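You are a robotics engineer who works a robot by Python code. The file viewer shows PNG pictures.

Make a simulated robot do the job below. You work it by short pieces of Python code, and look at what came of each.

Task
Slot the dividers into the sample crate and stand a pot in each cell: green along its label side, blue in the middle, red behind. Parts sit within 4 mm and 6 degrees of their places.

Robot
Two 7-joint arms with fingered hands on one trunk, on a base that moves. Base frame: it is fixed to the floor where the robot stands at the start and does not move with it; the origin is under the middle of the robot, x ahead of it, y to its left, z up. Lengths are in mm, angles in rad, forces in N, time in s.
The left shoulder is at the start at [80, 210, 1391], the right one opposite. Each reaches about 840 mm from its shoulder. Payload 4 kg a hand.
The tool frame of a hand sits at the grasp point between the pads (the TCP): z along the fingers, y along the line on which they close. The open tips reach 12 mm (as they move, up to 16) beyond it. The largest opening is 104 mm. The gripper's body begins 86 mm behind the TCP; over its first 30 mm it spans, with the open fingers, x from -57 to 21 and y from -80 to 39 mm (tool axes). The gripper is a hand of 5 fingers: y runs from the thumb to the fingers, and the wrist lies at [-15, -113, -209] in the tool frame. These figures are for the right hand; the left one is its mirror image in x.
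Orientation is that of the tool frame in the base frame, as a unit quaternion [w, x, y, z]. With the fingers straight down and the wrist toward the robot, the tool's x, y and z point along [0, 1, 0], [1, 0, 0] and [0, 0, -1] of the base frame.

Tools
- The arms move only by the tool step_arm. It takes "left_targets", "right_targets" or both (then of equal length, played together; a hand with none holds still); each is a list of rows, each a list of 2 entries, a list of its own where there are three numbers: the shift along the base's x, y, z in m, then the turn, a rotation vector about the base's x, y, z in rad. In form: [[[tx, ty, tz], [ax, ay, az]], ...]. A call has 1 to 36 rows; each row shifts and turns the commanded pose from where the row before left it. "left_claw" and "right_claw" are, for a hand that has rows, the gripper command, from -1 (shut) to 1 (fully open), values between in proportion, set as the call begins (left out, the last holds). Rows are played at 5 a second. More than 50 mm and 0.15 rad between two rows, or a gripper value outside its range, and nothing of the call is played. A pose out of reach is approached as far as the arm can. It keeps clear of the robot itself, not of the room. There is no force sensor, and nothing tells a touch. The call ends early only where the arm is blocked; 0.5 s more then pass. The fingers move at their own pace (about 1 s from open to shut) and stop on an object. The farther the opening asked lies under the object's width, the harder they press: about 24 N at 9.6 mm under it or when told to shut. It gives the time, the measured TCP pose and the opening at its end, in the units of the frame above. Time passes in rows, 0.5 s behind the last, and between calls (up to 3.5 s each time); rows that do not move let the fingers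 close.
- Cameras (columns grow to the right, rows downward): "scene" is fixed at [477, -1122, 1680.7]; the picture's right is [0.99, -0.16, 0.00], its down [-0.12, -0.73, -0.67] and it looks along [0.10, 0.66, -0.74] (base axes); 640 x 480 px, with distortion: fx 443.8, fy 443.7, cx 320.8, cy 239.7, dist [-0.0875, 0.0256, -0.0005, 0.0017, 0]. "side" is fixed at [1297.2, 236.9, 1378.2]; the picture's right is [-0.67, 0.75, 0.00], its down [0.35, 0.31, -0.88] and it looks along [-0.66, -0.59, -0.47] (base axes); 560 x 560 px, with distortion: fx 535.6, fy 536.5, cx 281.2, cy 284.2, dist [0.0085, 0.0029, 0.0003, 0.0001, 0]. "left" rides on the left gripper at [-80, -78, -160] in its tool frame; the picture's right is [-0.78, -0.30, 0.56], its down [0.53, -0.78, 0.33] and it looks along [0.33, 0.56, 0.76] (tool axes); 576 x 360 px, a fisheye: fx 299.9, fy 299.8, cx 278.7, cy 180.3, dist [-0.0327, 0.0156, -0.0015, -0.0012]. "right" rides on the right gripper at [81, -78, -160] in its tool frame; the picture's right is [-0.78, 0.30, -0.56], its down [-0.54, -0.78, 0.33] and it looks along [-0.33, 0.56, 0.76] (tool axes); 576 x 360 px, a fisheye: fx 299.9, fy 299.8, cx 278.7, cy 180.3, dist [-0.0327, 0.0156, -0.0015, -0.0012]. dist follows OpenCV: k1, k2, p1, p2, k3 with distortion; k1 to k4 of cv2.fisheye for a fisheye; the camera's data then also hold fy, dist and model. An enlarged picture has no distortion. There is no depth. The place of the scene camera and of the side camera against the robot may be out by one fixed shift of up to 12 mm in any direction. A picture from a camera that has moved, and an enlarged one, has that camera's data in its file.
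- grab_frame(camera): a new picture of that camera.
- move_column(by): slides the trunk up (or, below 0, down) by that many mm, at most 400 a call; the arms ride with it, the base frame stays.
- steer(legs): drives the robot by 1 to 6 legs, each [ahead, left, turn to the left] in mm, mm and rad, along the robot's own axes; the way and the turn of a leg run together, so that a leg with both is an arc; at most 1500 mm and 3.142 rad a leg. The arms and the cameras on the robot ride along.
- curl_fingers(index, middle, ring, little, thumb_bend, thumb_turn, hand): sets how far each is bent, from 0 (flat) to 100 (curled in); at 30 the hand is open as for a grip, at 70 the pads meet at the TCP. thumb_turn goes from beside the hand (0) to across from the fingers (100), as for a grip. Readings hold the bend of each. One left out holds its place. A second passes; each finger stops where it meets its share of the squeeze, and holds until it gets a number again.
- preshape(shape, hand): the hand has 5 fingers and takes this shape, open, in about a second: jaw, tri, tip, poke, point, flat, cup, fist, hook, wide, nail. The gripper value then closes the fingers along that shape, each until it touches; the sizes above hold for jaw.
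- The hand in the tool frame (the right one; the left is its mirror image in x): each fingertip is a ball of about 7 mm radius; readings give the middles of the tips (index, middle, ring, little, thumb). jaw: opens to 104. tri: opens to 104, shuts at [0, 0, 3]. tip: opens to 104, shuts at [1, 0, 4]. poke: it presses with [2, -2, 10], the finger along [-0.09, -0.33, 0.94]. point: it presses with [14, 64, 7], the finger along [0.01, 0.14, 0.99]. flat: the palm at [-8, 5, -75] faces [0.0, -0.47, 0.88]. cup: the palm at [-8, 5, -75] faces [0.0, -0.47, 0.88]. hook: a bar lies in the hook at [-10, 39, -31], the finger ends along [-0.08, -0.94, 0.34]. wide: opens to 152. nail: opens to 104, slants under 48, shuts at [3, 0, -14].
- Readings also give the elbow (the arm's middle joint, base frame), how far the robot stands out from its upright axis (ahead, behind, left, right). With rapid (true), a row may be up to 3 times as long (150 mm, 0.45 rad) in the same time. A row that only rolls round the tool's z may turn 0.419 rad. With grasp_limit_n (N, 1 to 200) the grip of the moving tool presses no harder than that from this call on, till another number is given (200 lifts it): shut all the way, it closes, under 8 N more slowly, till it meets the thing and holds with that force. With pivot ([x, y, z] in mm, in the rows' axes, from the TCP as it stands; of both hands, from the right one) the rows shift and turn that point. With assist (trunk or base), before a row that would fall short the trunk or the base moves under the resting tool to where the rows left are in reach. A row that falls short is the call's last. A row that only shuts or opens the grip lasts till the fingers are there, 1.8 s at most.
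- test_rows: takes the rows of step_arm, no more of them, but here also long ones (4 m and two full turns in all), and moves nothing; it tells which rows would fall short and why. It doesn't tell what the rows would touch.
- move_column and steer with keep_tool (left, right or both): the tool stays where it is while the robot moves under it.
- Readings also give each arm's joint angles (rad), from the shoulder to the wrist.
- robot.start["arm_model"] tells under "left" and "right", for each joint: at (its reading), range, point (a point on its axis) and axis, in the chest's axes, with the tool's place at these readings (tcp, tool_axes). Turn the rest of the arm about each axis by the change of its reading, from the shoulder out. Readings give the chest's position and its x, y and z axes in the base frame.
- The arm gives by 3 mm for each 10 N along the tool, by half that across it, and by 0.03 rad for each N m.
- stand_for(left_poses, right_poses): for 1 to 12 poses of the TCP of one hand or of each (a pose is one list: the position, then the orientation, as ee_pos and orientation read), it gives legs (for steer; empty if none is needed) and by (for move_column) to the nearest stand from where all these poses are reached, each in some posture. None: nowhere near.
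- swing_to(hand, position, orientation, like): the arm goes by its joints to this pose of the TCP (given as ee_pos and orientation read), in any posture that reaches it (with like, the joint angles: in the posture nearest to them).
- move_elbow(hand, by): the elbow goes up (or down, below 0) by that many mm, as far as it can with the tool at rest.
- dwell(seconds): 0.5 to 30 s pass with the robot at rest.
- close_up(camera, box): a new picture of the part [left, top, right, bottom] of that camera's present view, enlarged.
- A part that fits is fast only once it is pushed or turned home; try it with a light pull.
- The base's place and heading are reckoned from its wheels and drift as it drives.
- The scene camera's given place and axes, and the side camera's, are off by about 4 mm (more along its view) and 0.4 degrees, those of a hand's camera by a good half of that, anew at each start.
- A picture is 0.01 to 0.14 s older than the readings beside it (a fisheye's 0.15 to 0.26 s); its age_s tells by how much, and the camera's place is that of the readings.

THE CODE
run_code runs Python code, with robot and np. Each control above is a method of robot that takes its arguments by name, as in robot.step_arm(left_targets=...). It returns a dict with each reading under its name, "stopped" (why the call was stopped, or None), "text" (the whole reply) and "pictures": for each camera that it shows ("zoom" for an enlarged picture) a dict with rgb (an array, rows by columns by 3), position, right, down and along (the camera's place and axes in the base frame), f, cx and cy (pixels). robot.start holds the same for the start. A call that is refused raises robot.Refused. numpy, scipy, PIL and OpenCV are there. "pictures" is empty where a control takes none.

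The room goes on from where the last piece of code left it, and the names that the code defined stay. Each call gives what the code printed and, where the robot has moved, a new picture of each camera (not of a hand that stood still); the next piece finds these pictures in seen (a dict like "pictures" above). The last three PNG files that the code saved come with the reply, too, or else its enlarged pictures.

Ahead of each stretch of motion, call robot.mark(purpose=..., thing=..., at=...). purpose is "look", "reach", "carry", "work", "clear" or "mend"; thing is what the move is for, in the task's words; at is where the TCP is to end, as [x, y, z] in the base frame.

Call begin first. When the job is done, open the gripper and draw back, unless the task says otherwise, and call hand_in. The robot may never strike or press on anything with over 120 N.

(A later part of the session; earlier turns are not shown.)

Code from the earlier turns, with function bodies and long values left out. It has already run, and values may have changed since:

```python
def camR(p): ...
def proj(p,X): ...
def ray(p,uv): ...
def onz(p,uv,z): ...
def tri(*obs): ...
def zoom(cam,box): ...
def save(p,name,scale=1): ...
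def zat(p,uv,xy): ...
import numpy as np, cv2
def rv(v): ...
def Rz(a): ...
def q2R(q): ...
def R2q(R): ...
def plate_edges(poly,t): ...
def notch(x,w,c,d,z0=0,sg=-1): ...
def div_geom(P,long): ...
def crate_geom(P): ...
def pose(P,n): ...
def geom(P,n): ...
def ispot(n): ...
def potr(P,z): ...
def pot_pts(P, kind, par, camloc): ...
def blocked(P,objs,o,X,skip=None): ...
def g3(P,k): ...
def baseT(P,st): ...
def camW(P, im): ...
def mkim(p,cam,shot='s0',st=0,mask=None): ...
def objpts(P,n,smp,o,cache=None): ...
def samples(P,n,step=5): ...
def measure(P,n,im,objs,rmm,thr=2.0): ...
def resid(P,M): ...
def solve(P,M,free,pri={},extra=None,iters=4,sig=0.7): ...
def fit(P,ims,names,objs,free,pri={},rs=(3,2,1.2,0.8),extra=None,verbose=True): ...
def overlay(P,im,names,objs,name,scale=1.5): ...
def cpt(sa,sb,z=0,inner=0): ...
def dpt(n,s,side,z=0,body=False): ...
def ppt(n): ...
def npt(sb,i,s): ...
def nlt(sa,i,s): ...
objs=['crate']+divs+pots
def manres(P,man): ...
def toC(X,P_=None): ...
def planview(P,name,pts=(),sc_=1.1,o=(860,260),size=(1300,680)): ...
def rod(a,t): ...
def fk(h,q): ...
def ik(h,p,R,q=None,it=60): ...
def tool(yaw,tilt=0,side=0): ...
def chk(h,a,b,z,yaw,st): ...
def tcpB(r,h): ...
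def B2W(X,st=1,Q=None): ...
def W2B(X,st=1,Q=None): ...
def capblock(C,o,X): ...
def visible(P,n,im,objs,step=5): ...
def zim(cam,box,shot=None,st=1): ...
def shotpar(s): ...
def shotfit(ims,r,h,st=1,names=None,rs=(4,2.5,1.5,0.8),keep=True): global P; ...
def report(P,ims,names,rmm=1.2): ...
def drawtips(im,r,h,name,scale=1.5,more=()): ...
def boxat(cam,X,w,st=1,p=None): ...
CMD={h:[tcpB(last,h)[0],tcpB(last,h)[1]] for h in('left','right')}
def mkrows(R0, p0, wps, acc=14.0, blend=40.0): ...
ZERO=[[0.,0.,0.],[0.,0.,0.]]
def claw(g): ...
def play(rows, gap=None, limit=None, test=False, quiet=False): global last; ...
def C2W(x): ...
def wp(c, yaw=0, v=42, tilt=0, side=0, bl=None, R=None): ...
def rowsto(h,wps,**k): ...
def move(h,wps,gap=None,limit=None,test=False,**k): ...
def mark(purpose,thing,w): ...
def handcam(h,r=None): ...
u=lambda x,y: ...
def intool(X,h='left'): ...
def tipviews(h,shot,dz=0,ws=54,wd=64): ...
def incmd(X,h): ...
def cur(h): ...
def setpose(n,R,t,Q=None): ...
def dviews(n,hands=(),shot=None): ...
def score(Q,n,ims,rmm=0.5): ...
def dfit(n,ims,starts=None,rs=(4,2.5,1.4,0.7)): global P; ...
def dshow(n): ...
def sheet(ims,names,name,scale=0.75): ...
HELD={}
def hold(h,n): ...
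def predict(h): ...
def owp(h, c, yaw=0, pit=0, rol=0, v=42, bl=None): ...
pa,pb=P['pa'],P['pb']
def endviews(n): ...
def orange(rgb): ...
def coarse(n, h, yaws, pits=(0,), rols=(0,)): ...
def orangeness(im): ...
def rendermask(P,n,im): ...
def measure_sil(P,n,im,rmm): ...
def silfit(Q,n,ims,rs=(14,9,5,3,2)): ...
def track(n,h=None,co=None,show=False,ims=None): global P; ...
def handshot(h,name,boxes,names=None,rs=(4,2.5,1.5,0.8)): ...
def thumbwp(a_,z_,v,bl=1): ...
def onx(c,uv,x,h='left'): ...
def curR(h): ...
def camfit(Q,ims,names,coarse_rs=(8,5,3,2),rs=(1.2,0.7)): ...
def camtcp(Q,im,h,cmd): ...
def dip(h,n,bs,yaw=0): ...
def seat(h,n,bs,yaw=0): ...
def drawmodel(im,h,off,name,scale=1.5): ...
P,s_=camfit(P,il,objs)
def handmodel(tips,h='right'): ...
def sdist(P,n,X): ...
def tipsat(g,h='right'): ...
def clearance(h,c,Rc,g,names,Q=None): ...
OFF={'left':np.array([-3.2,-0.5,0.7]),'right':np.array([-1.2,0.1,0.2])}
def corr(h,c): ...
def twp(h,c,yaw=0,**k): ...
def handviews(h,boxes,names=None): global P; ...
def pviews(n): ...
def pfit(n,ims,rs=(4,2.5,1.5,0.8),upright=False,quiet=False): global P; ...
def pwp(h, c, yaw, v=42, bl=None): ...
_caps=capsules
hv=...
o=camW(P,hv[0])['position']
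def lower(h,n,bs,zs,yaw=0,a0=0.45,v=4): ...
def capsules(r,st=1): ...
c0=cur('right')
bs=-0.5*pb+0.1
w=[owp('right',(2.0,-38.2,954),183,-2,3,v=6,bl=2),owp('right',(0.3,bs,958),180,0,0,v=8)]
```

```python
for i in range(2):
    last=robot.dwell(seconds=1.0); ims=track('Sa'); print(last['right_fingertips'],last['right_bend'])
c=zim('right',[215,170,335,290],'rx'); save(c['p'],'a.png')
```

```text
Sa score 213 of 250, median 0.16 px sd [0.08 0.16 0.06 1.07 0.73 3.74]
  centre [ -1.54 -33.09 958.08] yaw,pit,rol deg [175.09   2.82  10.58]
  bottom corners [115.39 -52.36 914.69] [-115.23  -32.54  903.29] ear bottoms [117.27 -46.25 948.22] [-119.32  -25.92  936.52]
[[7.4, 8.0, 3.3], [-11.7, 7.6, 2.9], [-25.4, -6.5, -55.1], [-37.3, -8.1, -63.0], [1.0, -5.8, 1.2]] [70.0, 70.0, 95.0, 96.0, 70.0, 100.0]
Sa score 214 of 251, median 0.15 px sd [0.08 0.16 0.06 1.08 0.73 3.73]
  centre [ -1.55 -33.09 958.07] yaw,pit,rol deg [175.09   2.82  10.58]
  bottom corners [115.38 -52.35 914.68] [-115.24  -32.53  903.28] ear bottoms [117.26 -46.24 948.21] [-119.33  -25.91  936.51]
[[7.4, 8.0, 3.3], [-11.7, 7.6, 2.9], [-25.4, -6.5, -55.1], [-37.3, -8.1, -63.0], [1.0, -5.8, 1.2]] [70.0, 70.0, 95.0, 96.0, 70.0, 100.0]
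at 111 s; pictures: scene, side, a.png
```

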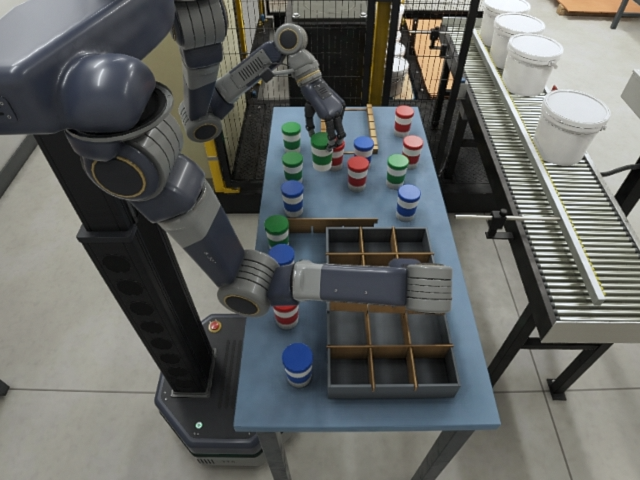

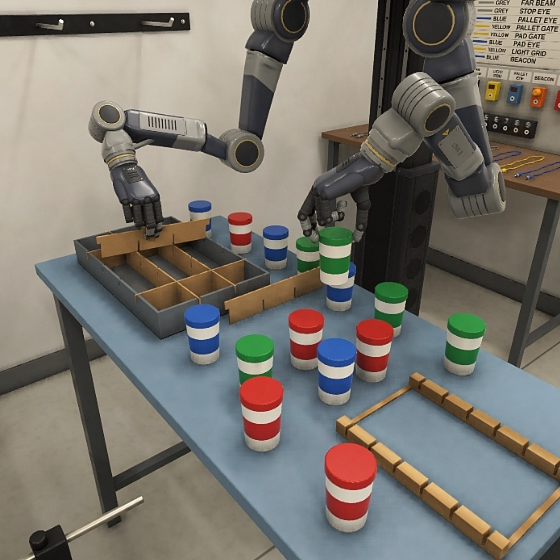

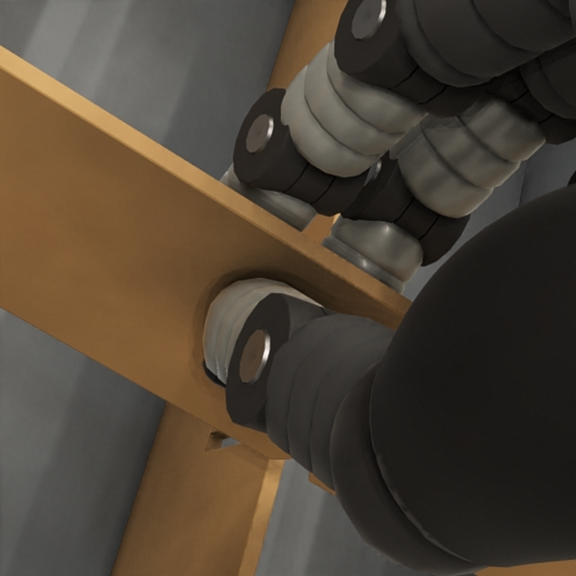

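```python
hold('right','Sa')
w=[owp('right',(-1,-34.5,961),176,2,8,v=8,bl=2),owp('right',(0.3,bs,958.3),180,0,0,v=12)]
mark('mend','short divider',w[-1]); move('right',w); predict('right'); ims=track('Sa',co=3)
last=robot.dwell(seconds=0.5); ims=track('Sa'); sheet(ims,['Sa'],'s.png',0.7); print(last['right_fingertips'])
```

```text
in hand [ 12.42   5.07 -10.84]
right 7 rows; t=112.2 stopped None | at C [ 13.27 -40.01 947.4 ] err [1.34 0.77 1.52] [ 3.79  1.69 -8.49] gap 0.2 chest z 1346.3
coarse [0.93 0.   0.   0.  ]
Sa score 147 of 180, median 0.22 px sd [0.21 0.33 0.16 1.54 0.96 4.71]
  centre [  2.55 -32.36 960.49] yaw,pit,rol deg [180.44   0.1    0.53]
  bottom corners [118.52 -31.94 910.7 ] [-113.23  -33.72  910.28] ear bottoms [121.45 -31.6  944.7 ] [-116.29  -33.42  944.28]
Sa score 149 of 185, median 0.20 px sd [0.24 0.38 0.18 1.71 1.01 4.66]
  centre [  2.7  -31.9  960.78] yaw,pit,rol deg [180.38   0.14   0.68]
  bottom corners [118.7  -31.71 911.07] [-113.05  -33.26  910.49] ear bottoms [121.61 -31.29 945.07] [-116.13  -32.88  944.48]
[[7.4, 8.0, 3.3], [-11.7, 7.6, 2.9], [-25.4, -6.5, -55.1], [-37.3, -8.1, -63.0], [1.0, -5.8, 1.2]]
at 113 s; pictures: scene, right, side, s.png
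```

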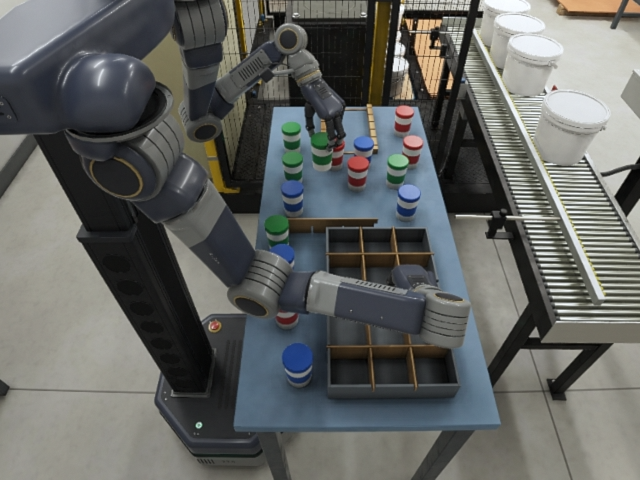

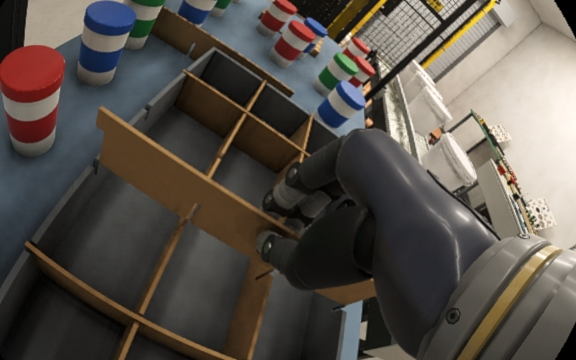

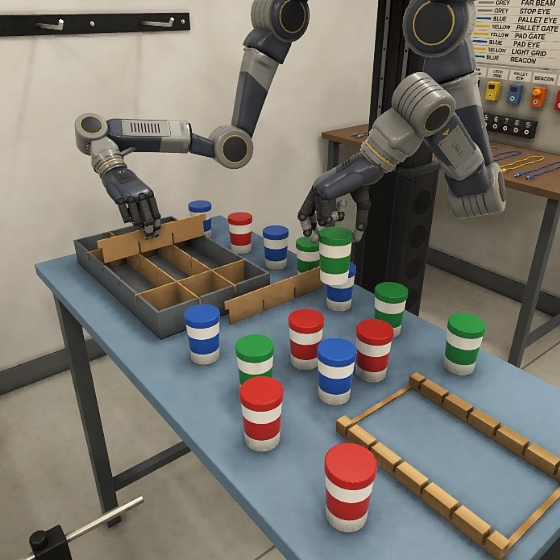

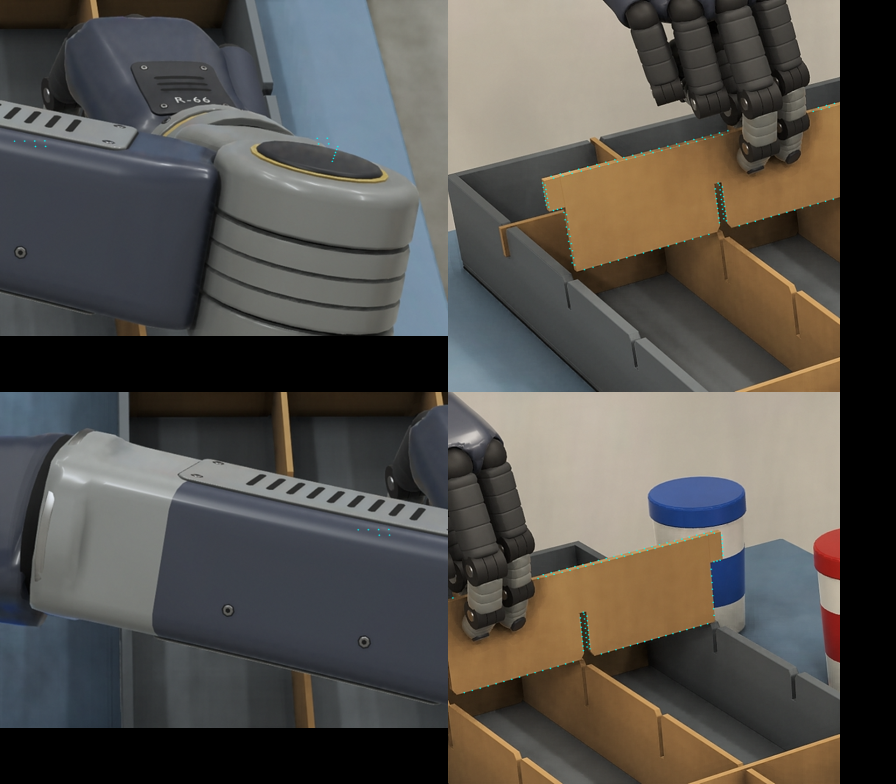

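```python
def track2(n,h='right',show=False):
    global P
    static=[o for o in objs if o!=n and o not in [v[0] for v in HELD.values()]]
    hv,tr=handviews(h,[[70,90,180,200],[145,160,255,270],[160,30,300,170],[20,220,150,350],[130,255,260,360]],names=static)
    ims=[im for im in dviews(n) if im['cam']=='side']+hv[:2]
    P=silfit(P,n,ims,rs=(9,5,3,2)); dfit(n,ims,rs=(1.0,0.6))
    if show: sheet(hv[:3]+ims[:2],[n,'crate','L1','L2','Sc','Sd'],'s.png',0.8)
    return ims,hv
predict('right'); ims,hv=track2('Sa',show=True)
```

```text
pts 674 median px 0.22 in1px 0.95
sd [0.14 0.05 0.1  0.28 0.67 0.15] rot [-2.01  0.78  3.22] true tcp [ 11.85 -40.5  947.25] true-cmd [-0.21  0.48  1.37] expected [-1.02  0.15  0.2 ]
Sa score 230 of 273, median 0.17 px sd [0.04 0.07 0.04 0.72 0.63 1.54]
  centre [  0.37 -38.15 958.15] yaw,pit,rol deg [179.75  -0.13  -0.83]
  bottom corners [116.14 -37.93 907.89] [-115.61  -36.93  908.41] ear bottoms [119.21 -38.44 941.88] [-118.54  -37.41  942.41]
at 113 s; pictures: s.png
```

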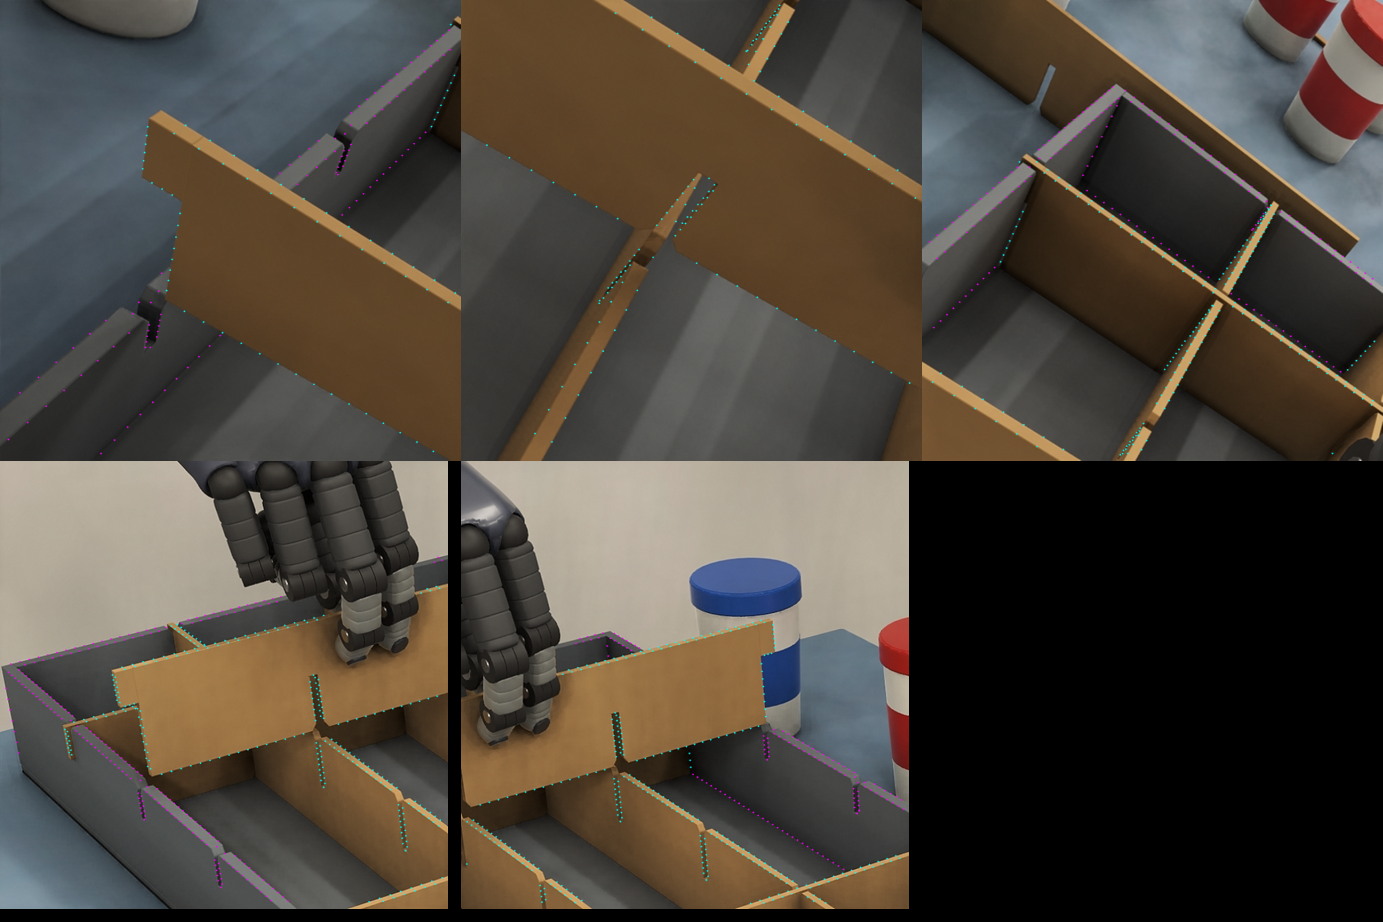

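```python
def cratefit():
    global P
    ims=[zim('scene',b_) for b_ in ([310,215,417,295],[350,215,457,295],[310,335,417,415],[375,335,482,415])]+[zim('side',b_) for b_ in ([60,205,154,299],[120,260,214,354],[190,215,284,309])]
    old=dict(P); P,sd_,M=fit(P,ims,['crate'],objs,['crate.x','crate.y','crate.yaw'],rs=(1.5,0.8,0.6))
    print('crate moved',toC(pose(P,'crate')[1],old)[:2],np.degrees(P['crate.yaw']-old['crate.yaw']))
cratefit()
def lower2(h,n,bs,zs,yaw=0,a0=0.3,v=3):
    for z in zs:
        hold(h,n); z0=pose(P,n)[1][2]
        w=([owp(h,(a0,bs,956.5),yaw,0,0,v=3,bl=.5)] if z0>957.5 else [])+[owp(h,(a0,bs,z),yaw,0,0,v=v if z>915 else 5)]
        mark('work','short divider',w[-1]); move(h,w); predict(h); ims,hv=track2(n,h)
        if abs(np.degrees(P[n+'.pit']))>0.7 or abs(pose(P,n)[1][2]-z)>1.5: print('NOT FREE'); return False,ims
    return True,ims
ims,hv=track2('Sa')
ok,ims=lower2('right','Sa',-0.5*pb+0.1,[946,935,922,904.9],yaw=180)
sheet(ims,['Sa'],'s.png',0.7)
```

```text
pts 789 median px 0.2 in1px 0.99
crate moved [0.02 0.04] 0.00015760104095459835
pts 680 median px 0.24 in1px 0.95
sd [0.14 0.05 0.1  0.28 0.67 0.15] rot [-2.09  0.7   3.21] true tcp [ 11.84 -40.52 947.23] true-cmd [-0.21  0.49  1.35] expected [-1.02  0.15  0.2 ]
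Sa score 223 of 272, median 0.18 px sd [0.04 0.07 0.05 0.73 0.64 1.55]
  centre [  0.36 -38.22 958.16] yaw,pit,rol deg [179.74  -0.12  -0.83]
  bottom corners [116.13 -38.03 907.92] [-115.62  -36.96  908.4 ] ear bottoms [119.2  -38.54 941.91] [-118.55  -37.44  942.4 ]
in hand [ 12.3    5.62 -10.59]
right 5 rows; t=114.1 stopped None | at C [ 14.52 -40.36 935.1 ] err [2.67 0.94 1.31] [ 0.64  1.39 -2.62] gap 0.2 chest z 1346.3
pts 602 median px 0.24 in1px 0.96
sd [0.14 0.05 0.11 0.31 0.74 0.15] rot [-0.89  1.02 -0.65] true tcp [ 11.56 -41.3  936.44] true-cmd [-0.46  0.39  2.65] expected [-1.01  0.15  0.2 ]
Sa score 179 of 257, median 0.33 px sd [0.05 0.07 0.05 0.75 0.66 1.64]
  centre [  0.15 -38.58 946.87] yaw,pit,rol deg [180.27   0.     0.19]
  bottom corners [116.03 -38.2  896.87] [-115.72  -39.28  896.86] ear bottoms [119.03 -38.07 930.87] [-118.72  -39.19  930.86]
in hand [ 12.5    5.98 -11.39]
right 4 rows; t=115.3 stopped None | at C [ 11.78 -40.98 923.4 ] err [-0.23  0.98  1.49] [-2.57  1.84  2.08] gap 0.2 chest z 1346.3
pts 529 median px 0.23 in1px 0.95
sd [0.15 0.05 0.11 0.36 0.83 0.16] rot [ 3.    2.84 -4.74] true tcp [ 11.95 -41.46 924.29] true-cmd [-0.21  0.45  2.38] expected [-1.01  0.15  0.2 ]
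Sa score 172 of 223, median 0.31 px sd [0.05 0.07 0.05 0.74 0.67 1.5 ]
  centre [  0.31 -38.72 934.81] yaw,pit,rol deg [180.24   0.05   0.17]
  bottom corners [116.23 -38.39 884.91] [-115.52  -39.35  884.71] ear bottoms [119.2  -38.28 918.91] [-118.55  -39.26  918.71]
in hand [ 12.47   6.   -11.19]
right 5 rows; t=116.6 stopped None | at C [ 12.47 -41.48 909.7 ] err [0.42 0.44 0.62] [-3.96  0.31 -4.  ] gap 0.2 chest z 1346.3
pts 493 median px 0.23 in1px 0.95
sd [0.16 0.05 0.11 0.39 0.94 0.16] rot [5.77 1.61 0.11] true tcp [ 11.68 -41.16 911.98] true-cmd [-0.44  0.81  2.9 ] expected [-1.01  0.15  0.2 ]
Sa score 122 of 178, median 0.35 px sd [0.07 0.07 0.05 0.82 0.69 1.48]
  centre [  0.27 -37.77 921.61] yaw,pit,rol deg [180.06  -0.22   0.24]
  bottom corners [115.96 -37.86 871.16] [-115.8   -38.1   872.06] ear bottoms [119.09 -37.71 905.15] [-118.66  -37.96  906.07]
in hand [ 12.43   6.92 -10.61]
right 4 rows; t=117.8 stopped None | at C [ 14.34 -40.49 894.  ] err [2.5  2.11 1.6 ] [-2.03 -3.48 -3.88] gap 0.2 chest z 1346.3
pts 421 median px 0.27 in1px 0.92
sd [0.17 0.05 0.11 0.44 1.13 0.18] rot [ 0.61 -0.58 -2.55] true tcp [ 11.64 -41.95 895.55] true-cmd [-0.55  1.    3.15] expected [-1.01  0.15  0.2 ]
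Sa score 117 of 150, median 0.18 px sd [0.1  0.07 0.06 0.98 0.8  2.1 ]
  centre [  0.68 -38.54 905.19] yaw,pit,rol deg [180.25   0.16   0.09]
  bottom corners [116.69 -38.11 855.53] [-115.06  -39.11  854.86] ear bottoms [119.6  -38.05 889.53] [-118.15  -39.07  888.85]
at 118 s; pictures: scene, right, side, s.png
```

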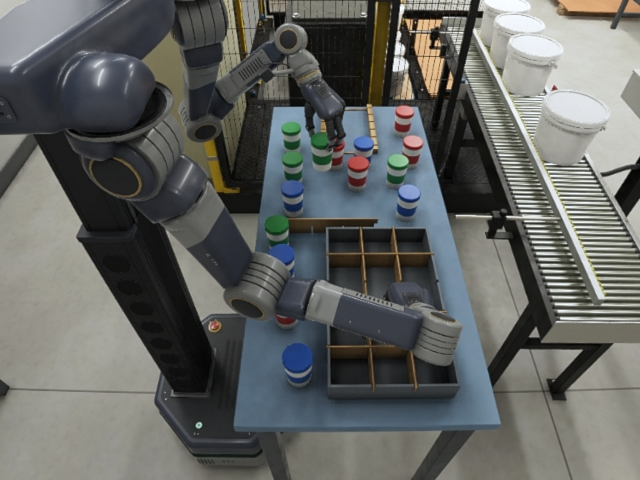

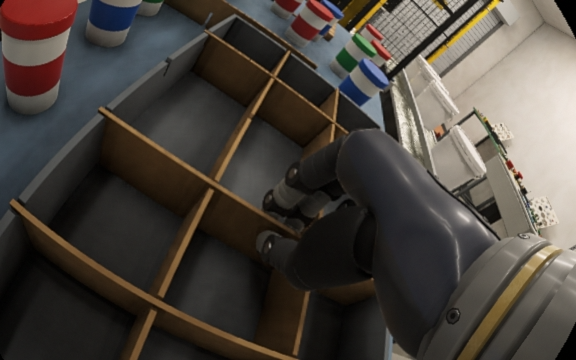

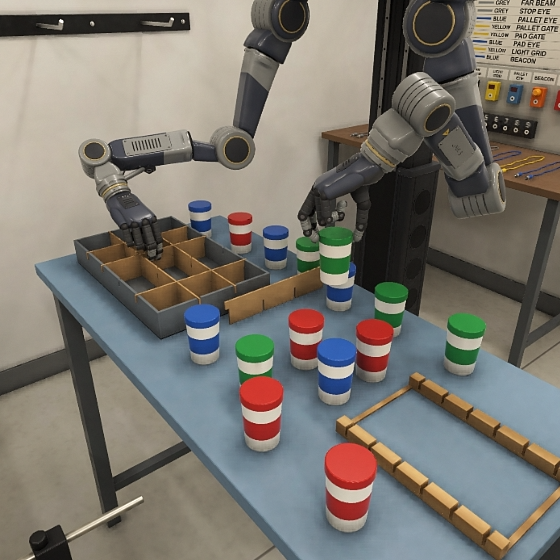

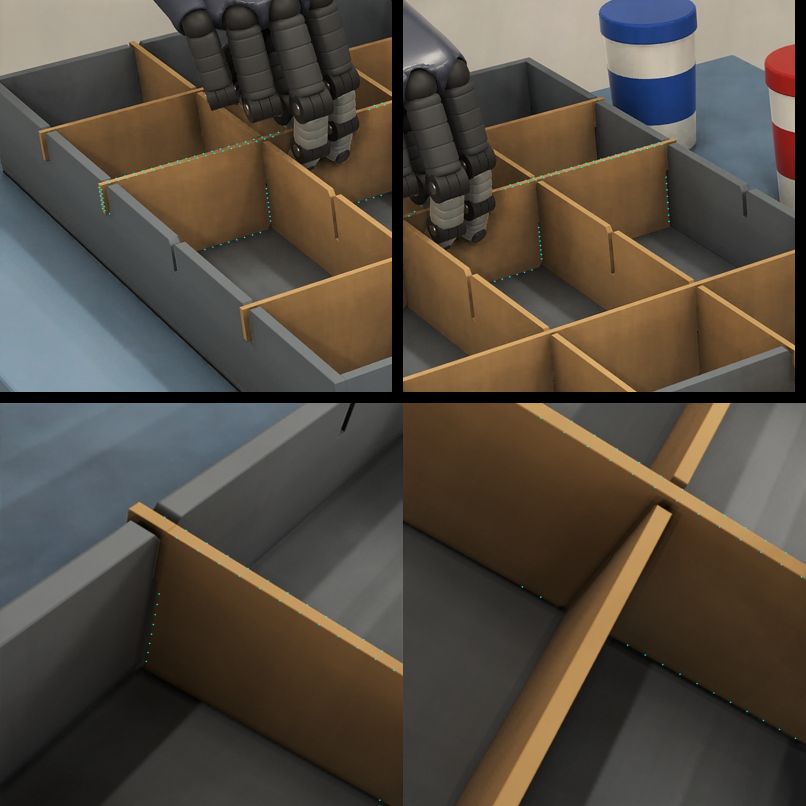

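```python
del HELD['right']
Sbc=toC(pose(P,'Sb')[1]); print(Sbc)
print(clearance('right',(Sbc[0],Sbc[1]+0.3,894.5),tool(np.pi/2,np.radians(3)),12,['crate','Sb','G4','B1','L1','Sd']))
c0=cur('right')
wr=[wp(c0+[0,0,45],R=curR('right'),v=20,bl=20),twp('right',(Sbc[0]+10,Sbc[1]-25,975),90,tilt=3,bl=25),twp('right',(Sbc[0],Sbc[1]+0.3,935),90,tilt=3,v=18,bl=8),twp('right',(Sbc[0],Sbc[1]+0.3,912),90,tilt=3,v=9,bl=2),twp('right',(Sbc[0],Sbc[1]+0.3,894),90,tilt=3,v=6)]
rr=[ZERO]*2+rowsto('right',wr)
play({'right':rr},test=True)
```

```text
[-117.47  232.42  899.8 ]
{'crate': 2.2, 'Sb': 3.2, 'G4': 80.4, 'B1': 52.3, 'L1': 52.8, 'Sd': 81.4}
19 rows: every row is in reach
right fingertips at the last pose, as now bent (base frame): [[610.0, -368.0, 889.0], [630.0, -371.0, 890.0], [641.0, -385.0, 949.0], [653.0, -387.0, 956.0], [616.0, -382.0, 893.0]]
at 118 s; pictures: scene, side
```

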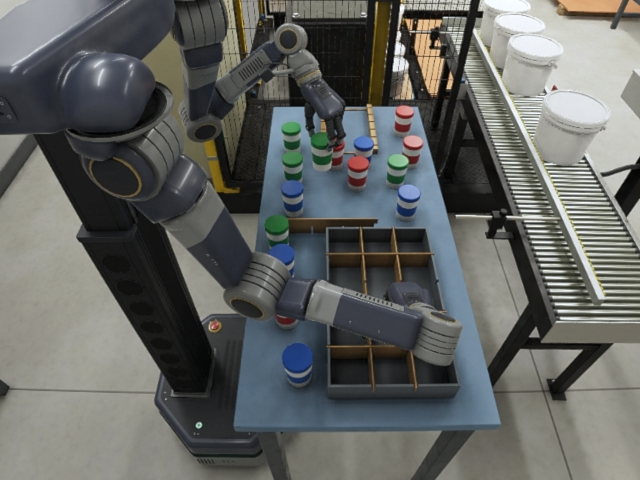

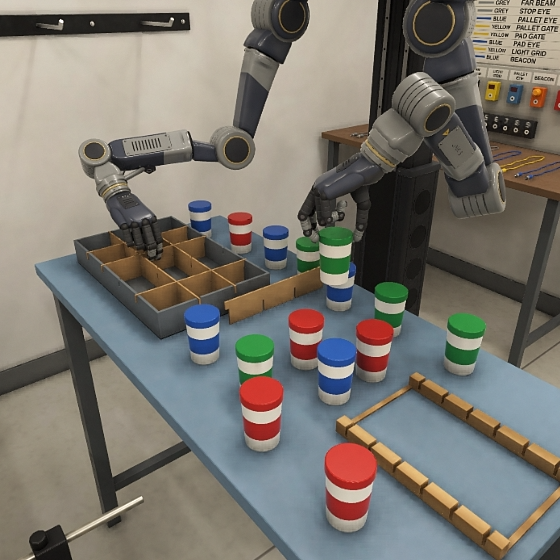

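```python
wr=[wp(c0+[0,0,45],R=curR('right'),v=20,bl=20),twp('right',(Sbc[0]+10,Sbc[1]-25,975),90,tilt=3,bl=25),twp('right',(Sbc[0],Sbc[1]+0.3,945),90,tilt=3,v=20,bl=8),twp('right',(Sbc[0],Sbc[1]+0.3,920),90,tilt=3,v=12)]
mark('reach','short divider',wr[-1])
play({'right':[ZERO]*2+rowsto('right',wr)},{'right':12}); print(last['right_fingertips'],toC(B2W(last['right_elbow'])))
ims=track('Sa')
hv,tr=handviews('right',[[70,110,190,230],[150,165,260,275],[160,20,300,160],[20,220,150,350],[130,255,260,360]],names=[o for o in objs if o!='G3'])
a,b,c=tipviews('right','r5',dz=0,ws=60,wd=60)
drawmodel(b,'right',CMD['right'][0].T@(W2B(C2W(tr))-CMD['right'][1]),'b.png'); sheet(hv,objs,'s.png',0.6)
```

```text
right 16 rows; t=122.1 stopped None | at C [-114.12  235.07  919.8 ] err [1.39 1.72 0.  ] [ 0.36  1.89 -3.35] gap 12.9 chest z 1345.5
[[8.2, 13.1, 4.4], [-9.0, 12.9, 4.4], [-25.4, -6.5, -55.1], [-37.3, -8.1, -63.0], [0.1, -13.9, 2.9]] [-323.94  -54.05 1051.1 ]
Sa score 198 of 215, median 0.09 px sd [0.09 0.05 0.05 0.79 0.8  9.83]
  centre [  0.25 -39.31 904.77] yaw,pit,rol deg [180.     0.04   0.62]
  bottom corners [116.16 -39.85 854.85] [-115.59  -39.85  854.7 ] ear bottoms [119.14 -39.48 888.85] [-118.62  -39.48  888.69]
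pts 368 median px 0.26 in1px 0.96
sd [0.17 0.09 0.06 0.45 0.86 0.23] rot [ 3.55  1.94 -3.41] true tcp [-116.3   233.53  921.47] true-cmd [-1.07  0.38  1.67] expected [-2.25 -0.42  0.2 ]
at 122 s; pictures: scene, right, side, b.png, s.png
```

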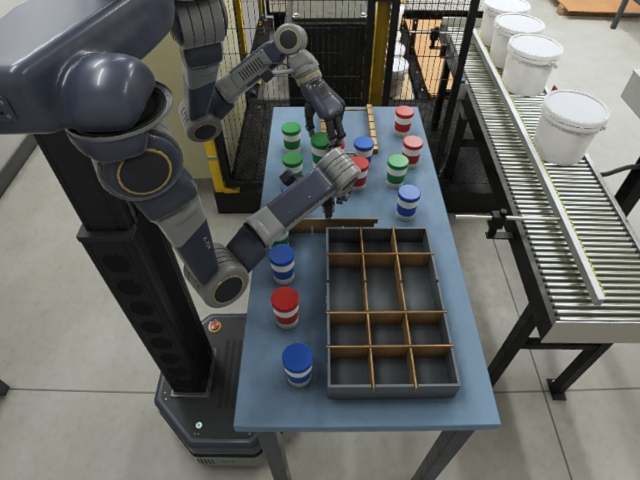

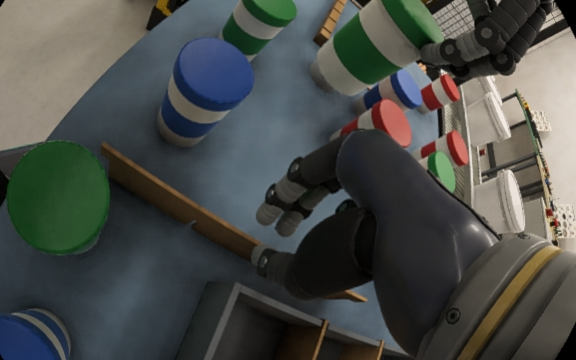

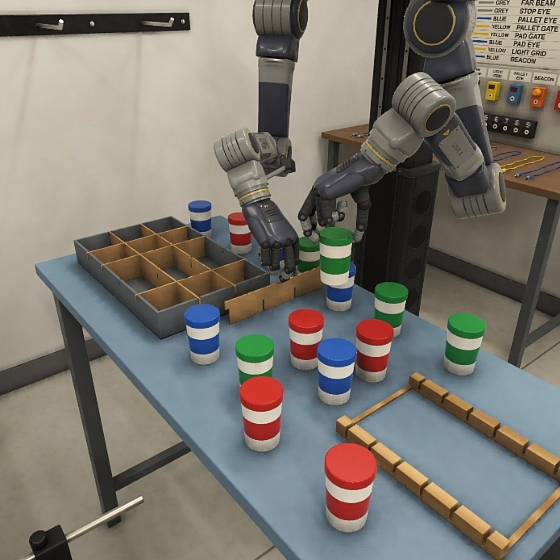

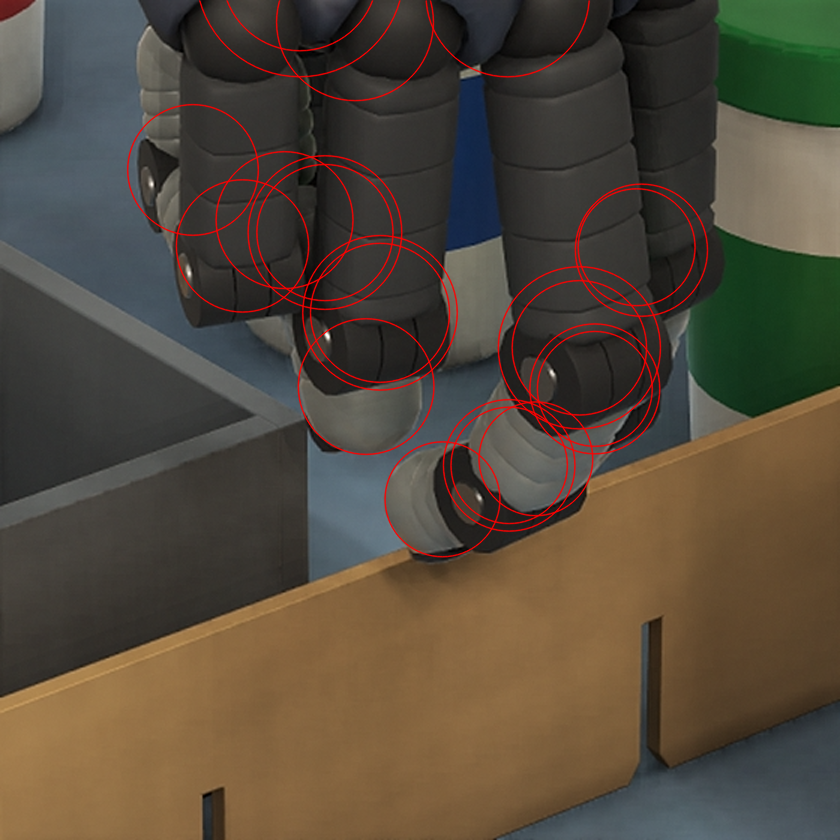

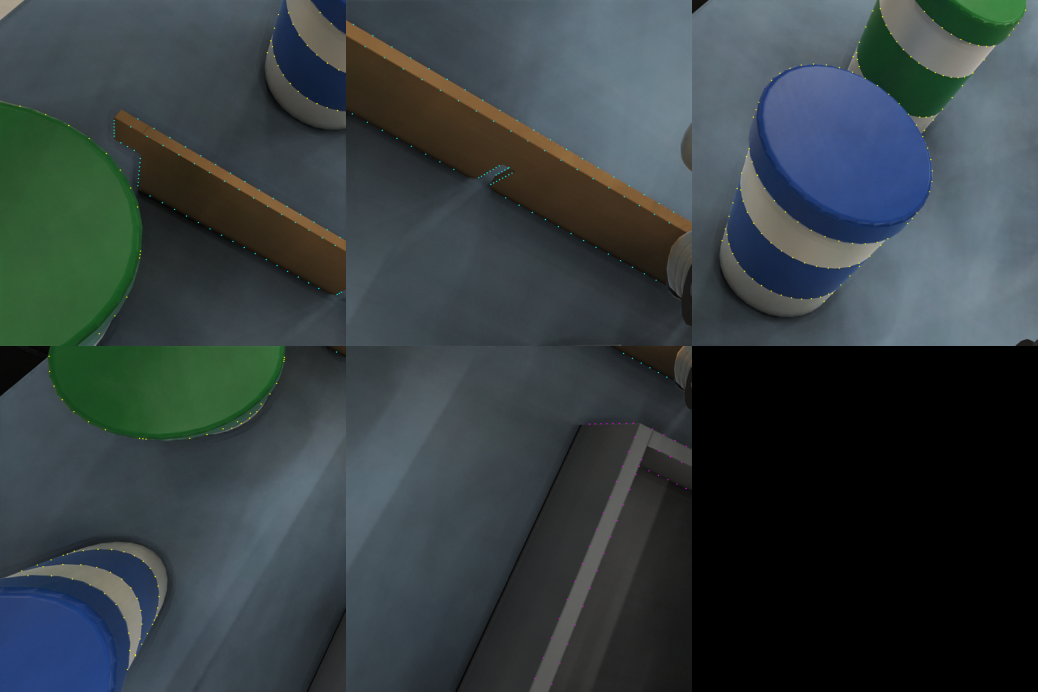

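```python
OFF['right']=np.array([-0.5,0.5,1.0])
e=tr-cur('right'); e[2]-=0.5
w=[wp(np.array((Sbc[0]+0.5,Sbc[1]+0.4,910))-e,90,tilt=3,v=8,bl=1),wp(np.array((Sbc[0]+0.5,Sbc[1]+0.4,894))-e,90,tilt=3,v=6)]
mark('reach','short divider',w[-1]); move('right',w)
last=robot.curl_fingers(index=72.5,middle=71.6,thumb_bend=72,hand='right'); print(last['right_fingertips'])
ims=track('Sb'); sheet(ims,['Sb'],'s.png',0.7)
```

```text
right 5 rows; t=123.4 stopped None | at C [-114.96  234.64  892.7 ] err [ 1.27  2.02 -0.13] [ 0.36  1.89 -3.35] gap 12.9 chest z 1345.5
[[4.5, 4.6, 3.6], [-11.0, 4.1, 2.2], [-25.4, -6.5, -55.1], [-37.3, -8.1, -63.0], [-0.1, -6.3, 2.8]]
Sb score 253 of 306, median 0.22 px sd [0.06 0.08 0.06 0.88 0.84 2.99]
  centre [-116.5   232.13  899.8 ] yaw,pit,rol deg [-1.34 -0.02  0.44]
  bottom corners [-232.31  235.23  849.77] [ -0.63 229.79 849.84] ear bottoms [-235.33  235.04  883.77] [  2.36 229.46 883.84]
at 125 s; pictures: scene, right, side, s.png
```

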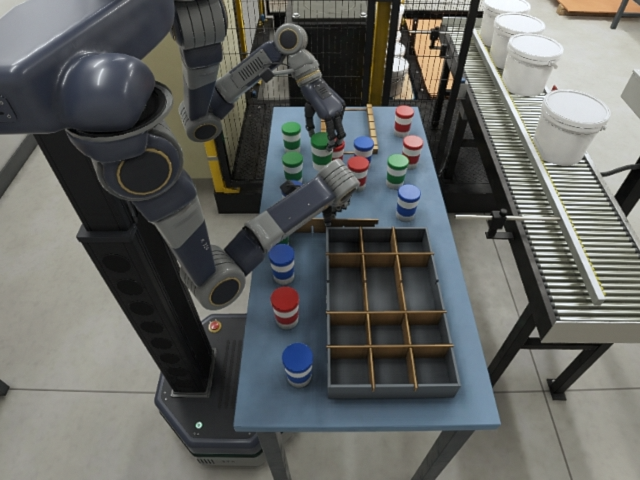

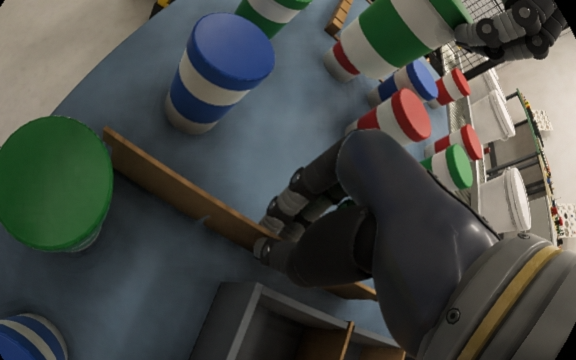

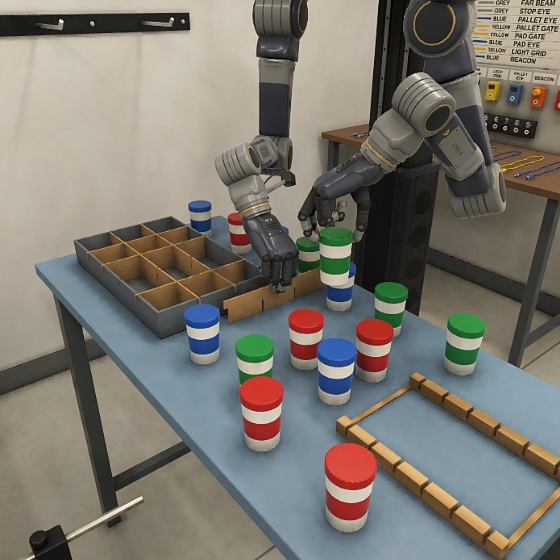

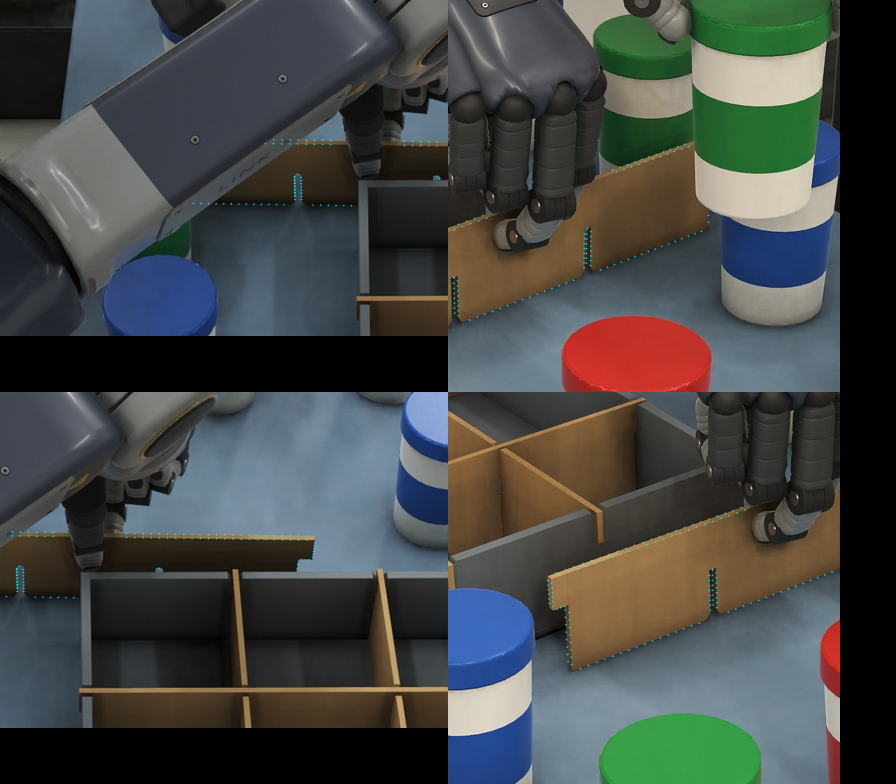

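```python
hold('right','Sb'); bs=0.5*pb+0.1
w=[owp('right',(-113,233,922),-1.3,0,0.4,v=15,bl=12),owp('right',(-75,230,994),0,v=28,bl=22),owp('right',(0.3,bs,990),0,v=36,bl=18),owp('right',(0.3,bs,965),0,v=12)]
mark('carry','short divider',w[-1]); move('right',w)
predict('right'); coarse('Sb','right',np.arange(-8,8.1,1),np.arange(-3,3.1,1.5),(0,)); ims,hv=track2('Sb',show=True); print(last['right_fingertips'])
```

```text
in hand [ 0.59 -0.68 -6.94]
right 13 rows; t=127.5 stopped None | at C [  1.9   41.58 957.4 ] err [ 1.36  2.14 -0.63] [ 3.85 -0.72 -2.82] gap 0.0 chest z 1346.7
coarse [ 1.84  0.   -3.    0.  ]
pts 500 median px 0.34 in1px 0.91
sd [0.2  0.13 0.08 0.52 0.85 0.21] rot [-2.29  1.52 -3.16] true tcp [ -0.2   40.03 961.87] true-cmd [-1.08  0.77  3.84] expected [-0.68  0.5   1.  ]
Sb score 97 of 176, median 0.48 px sd [0.08 0.07 0.1  0.9  1.21 1.58]
  centre [ -1.57  39.01 968.3 ] yaw,pit,rol deg [-0.05 -4.26  0.03]
  bottom corners [-113.41   39.12  909.84] [117.7   38.93 927.03] ear bottoms [-118.93   39.11  943.52] [118.17  38.92 961.16]
[[6.2, 5.2, 2.7], [-11.0, 4.1, 2.2], [-25.4, -6.5, -55.1], [-37.3, -8.1, -63.0], [-0.1, -6.3, 2.8]]
at 128 s; pictures: scene, right, side, s.png
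```

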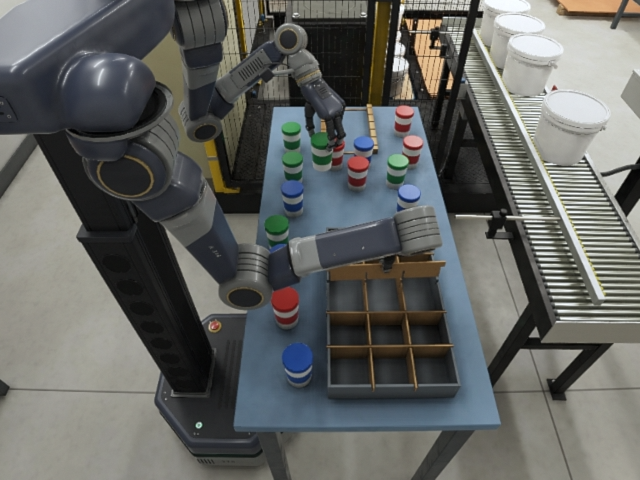

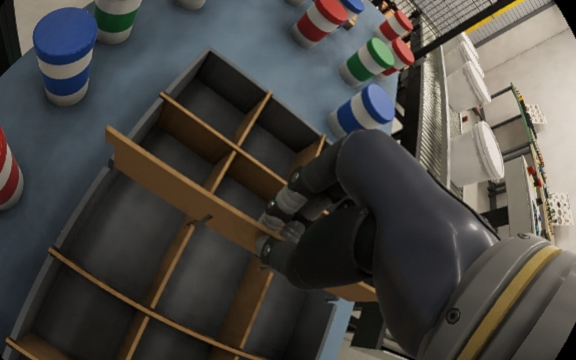

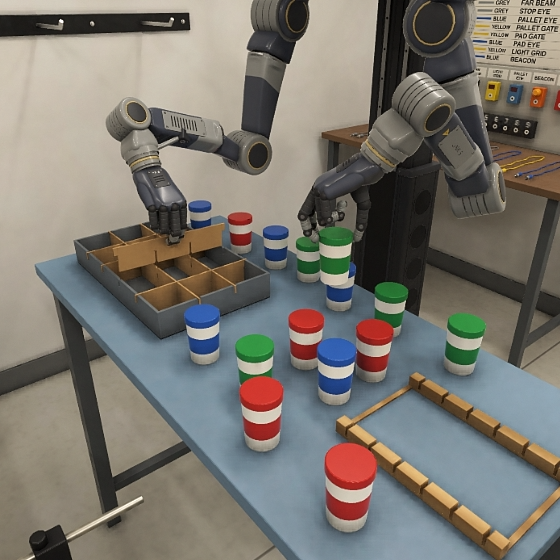

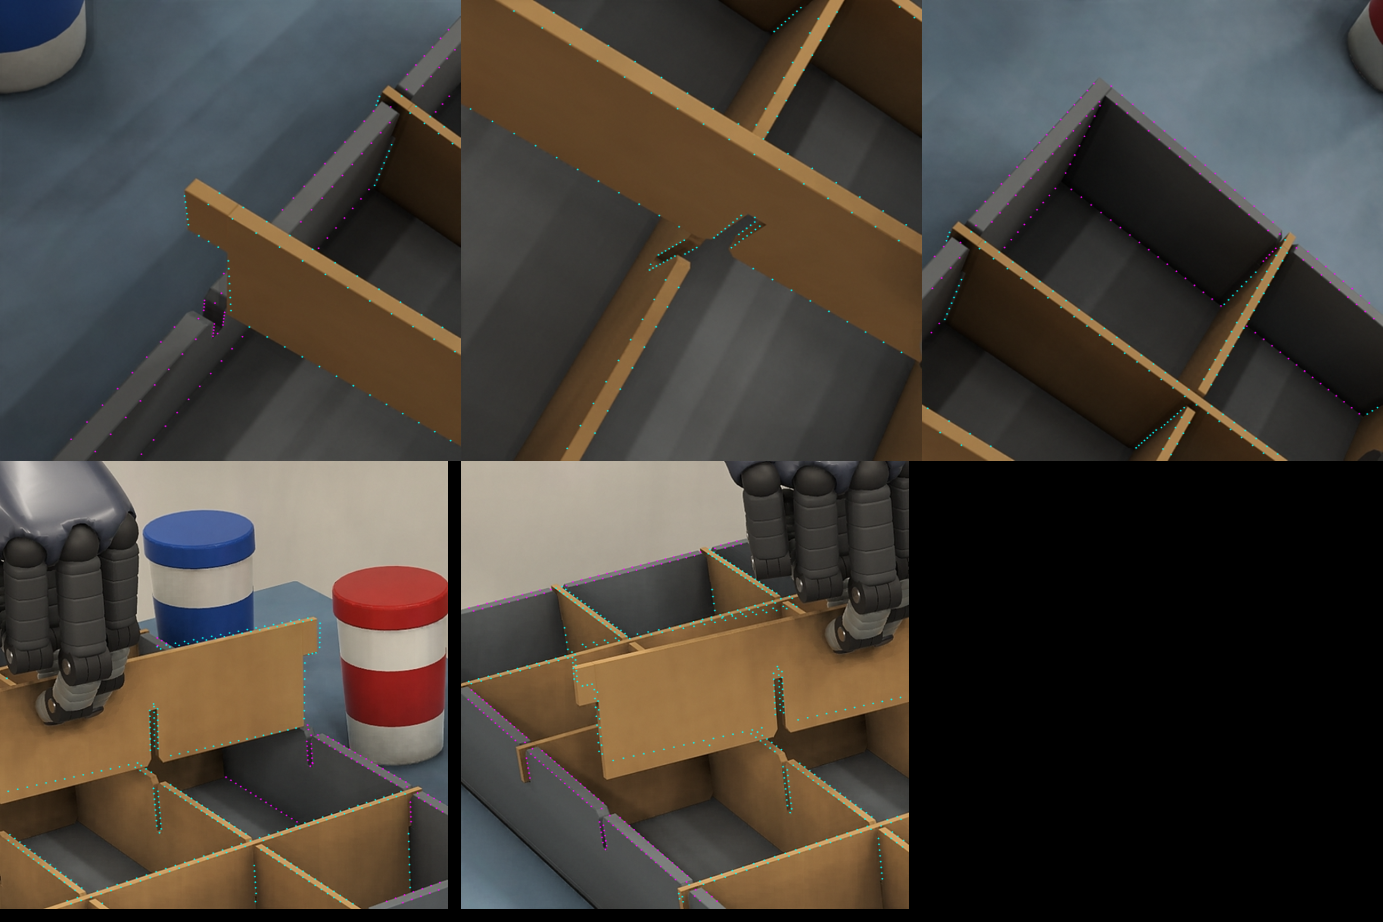

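```python
predict('right'); ims=dviews('Sb'); dfit('Sb',ims,starts=[{},{'pit':-0.02},{'pit':0.02},{'yaw':0.02},{'yaw':-0.02}],rs=(4,2.5,1.4,0.7))
sheet(ims,['Sb'],'s.png',0.8)
```

```text
Sb score 283 of 348, median 0.23 px sd [0.05 0.07 0.05 0.66 0.6  2.36]
  centre [ -0.21  39.59 964.68] yaw,pit,rol deg [ 0.51 -2.58 -0.05]
  bottom corners [-113.71   38.54  909.51] [117.79  40.58 919.95] ear bottoms [-118.24   38.53  943.34] [119.26  40.63 954.05]
at 128 s; pictures: s.png
```

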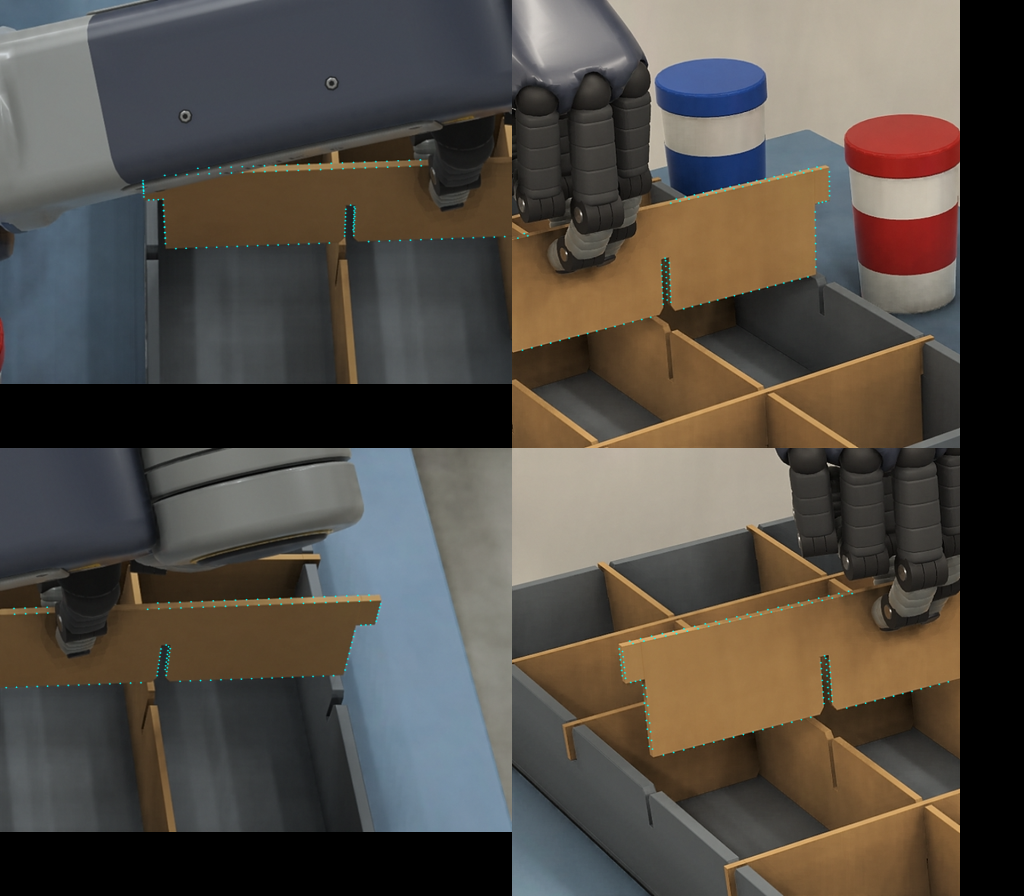

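```python
def track3(n):
    ims=dviews(n); dfit(n,ims,starts=[{},{'pit':-0.012},{'pit':0.012}],rs=(3,2,1.2,0.6)); return ims
hold('right','Sb')
w=[owp('right',(0.3,bs,958.3),0,0,0,v=5)]
mark('carry','short divider',w[-1]); move('right',w); predict('right'); ims=track3('Sb')
last=robot.dwell(seconds=0.5); ims=track3('Sb'); sheet(ims,['Sb'],'s.png',0.6)
```

```text
in hand [ 1.09 -0.05 -6.66]
right 3 rows; t=128.6 stopped None | at C [  1.16  39.14 951.6 ] err [ 0.14  0.47 -0.  ] [-1.   -1.5  -3.28] gap 0.0 chest z 1346.7
Sb score 276 of 346, median 0.25 px sd [0.05 0.07 0.05 0.68 0.62 2.54]
  centre [  0.06  38.26 957.7 ] yaw,pit,rol deg [ 0.08 -0.04 -0.24]
  bottom corners [-115.78   37.88  907.62] [115.97  38.21 907.78] ear bottoms [-118.81   38.02  941.62] [118.95  38.36 941.78]
Sb score 278 of 343, median 0.24 px sd [0.05 0.07 0.05 0.67 0.62 2.52]
  centre [ -0.11  38.03 958.23] yaw,pit,rol deg [ 0.09 -0.14 -0.23]
  bottom corners [-115.87   37.65  907.96] [115.88  38.01 908.51] ear bottoms [-118.95   37.78  941.95] [118.8   38.15 942.52]
at 129 s; pictures: scene, right, side, s.png
```

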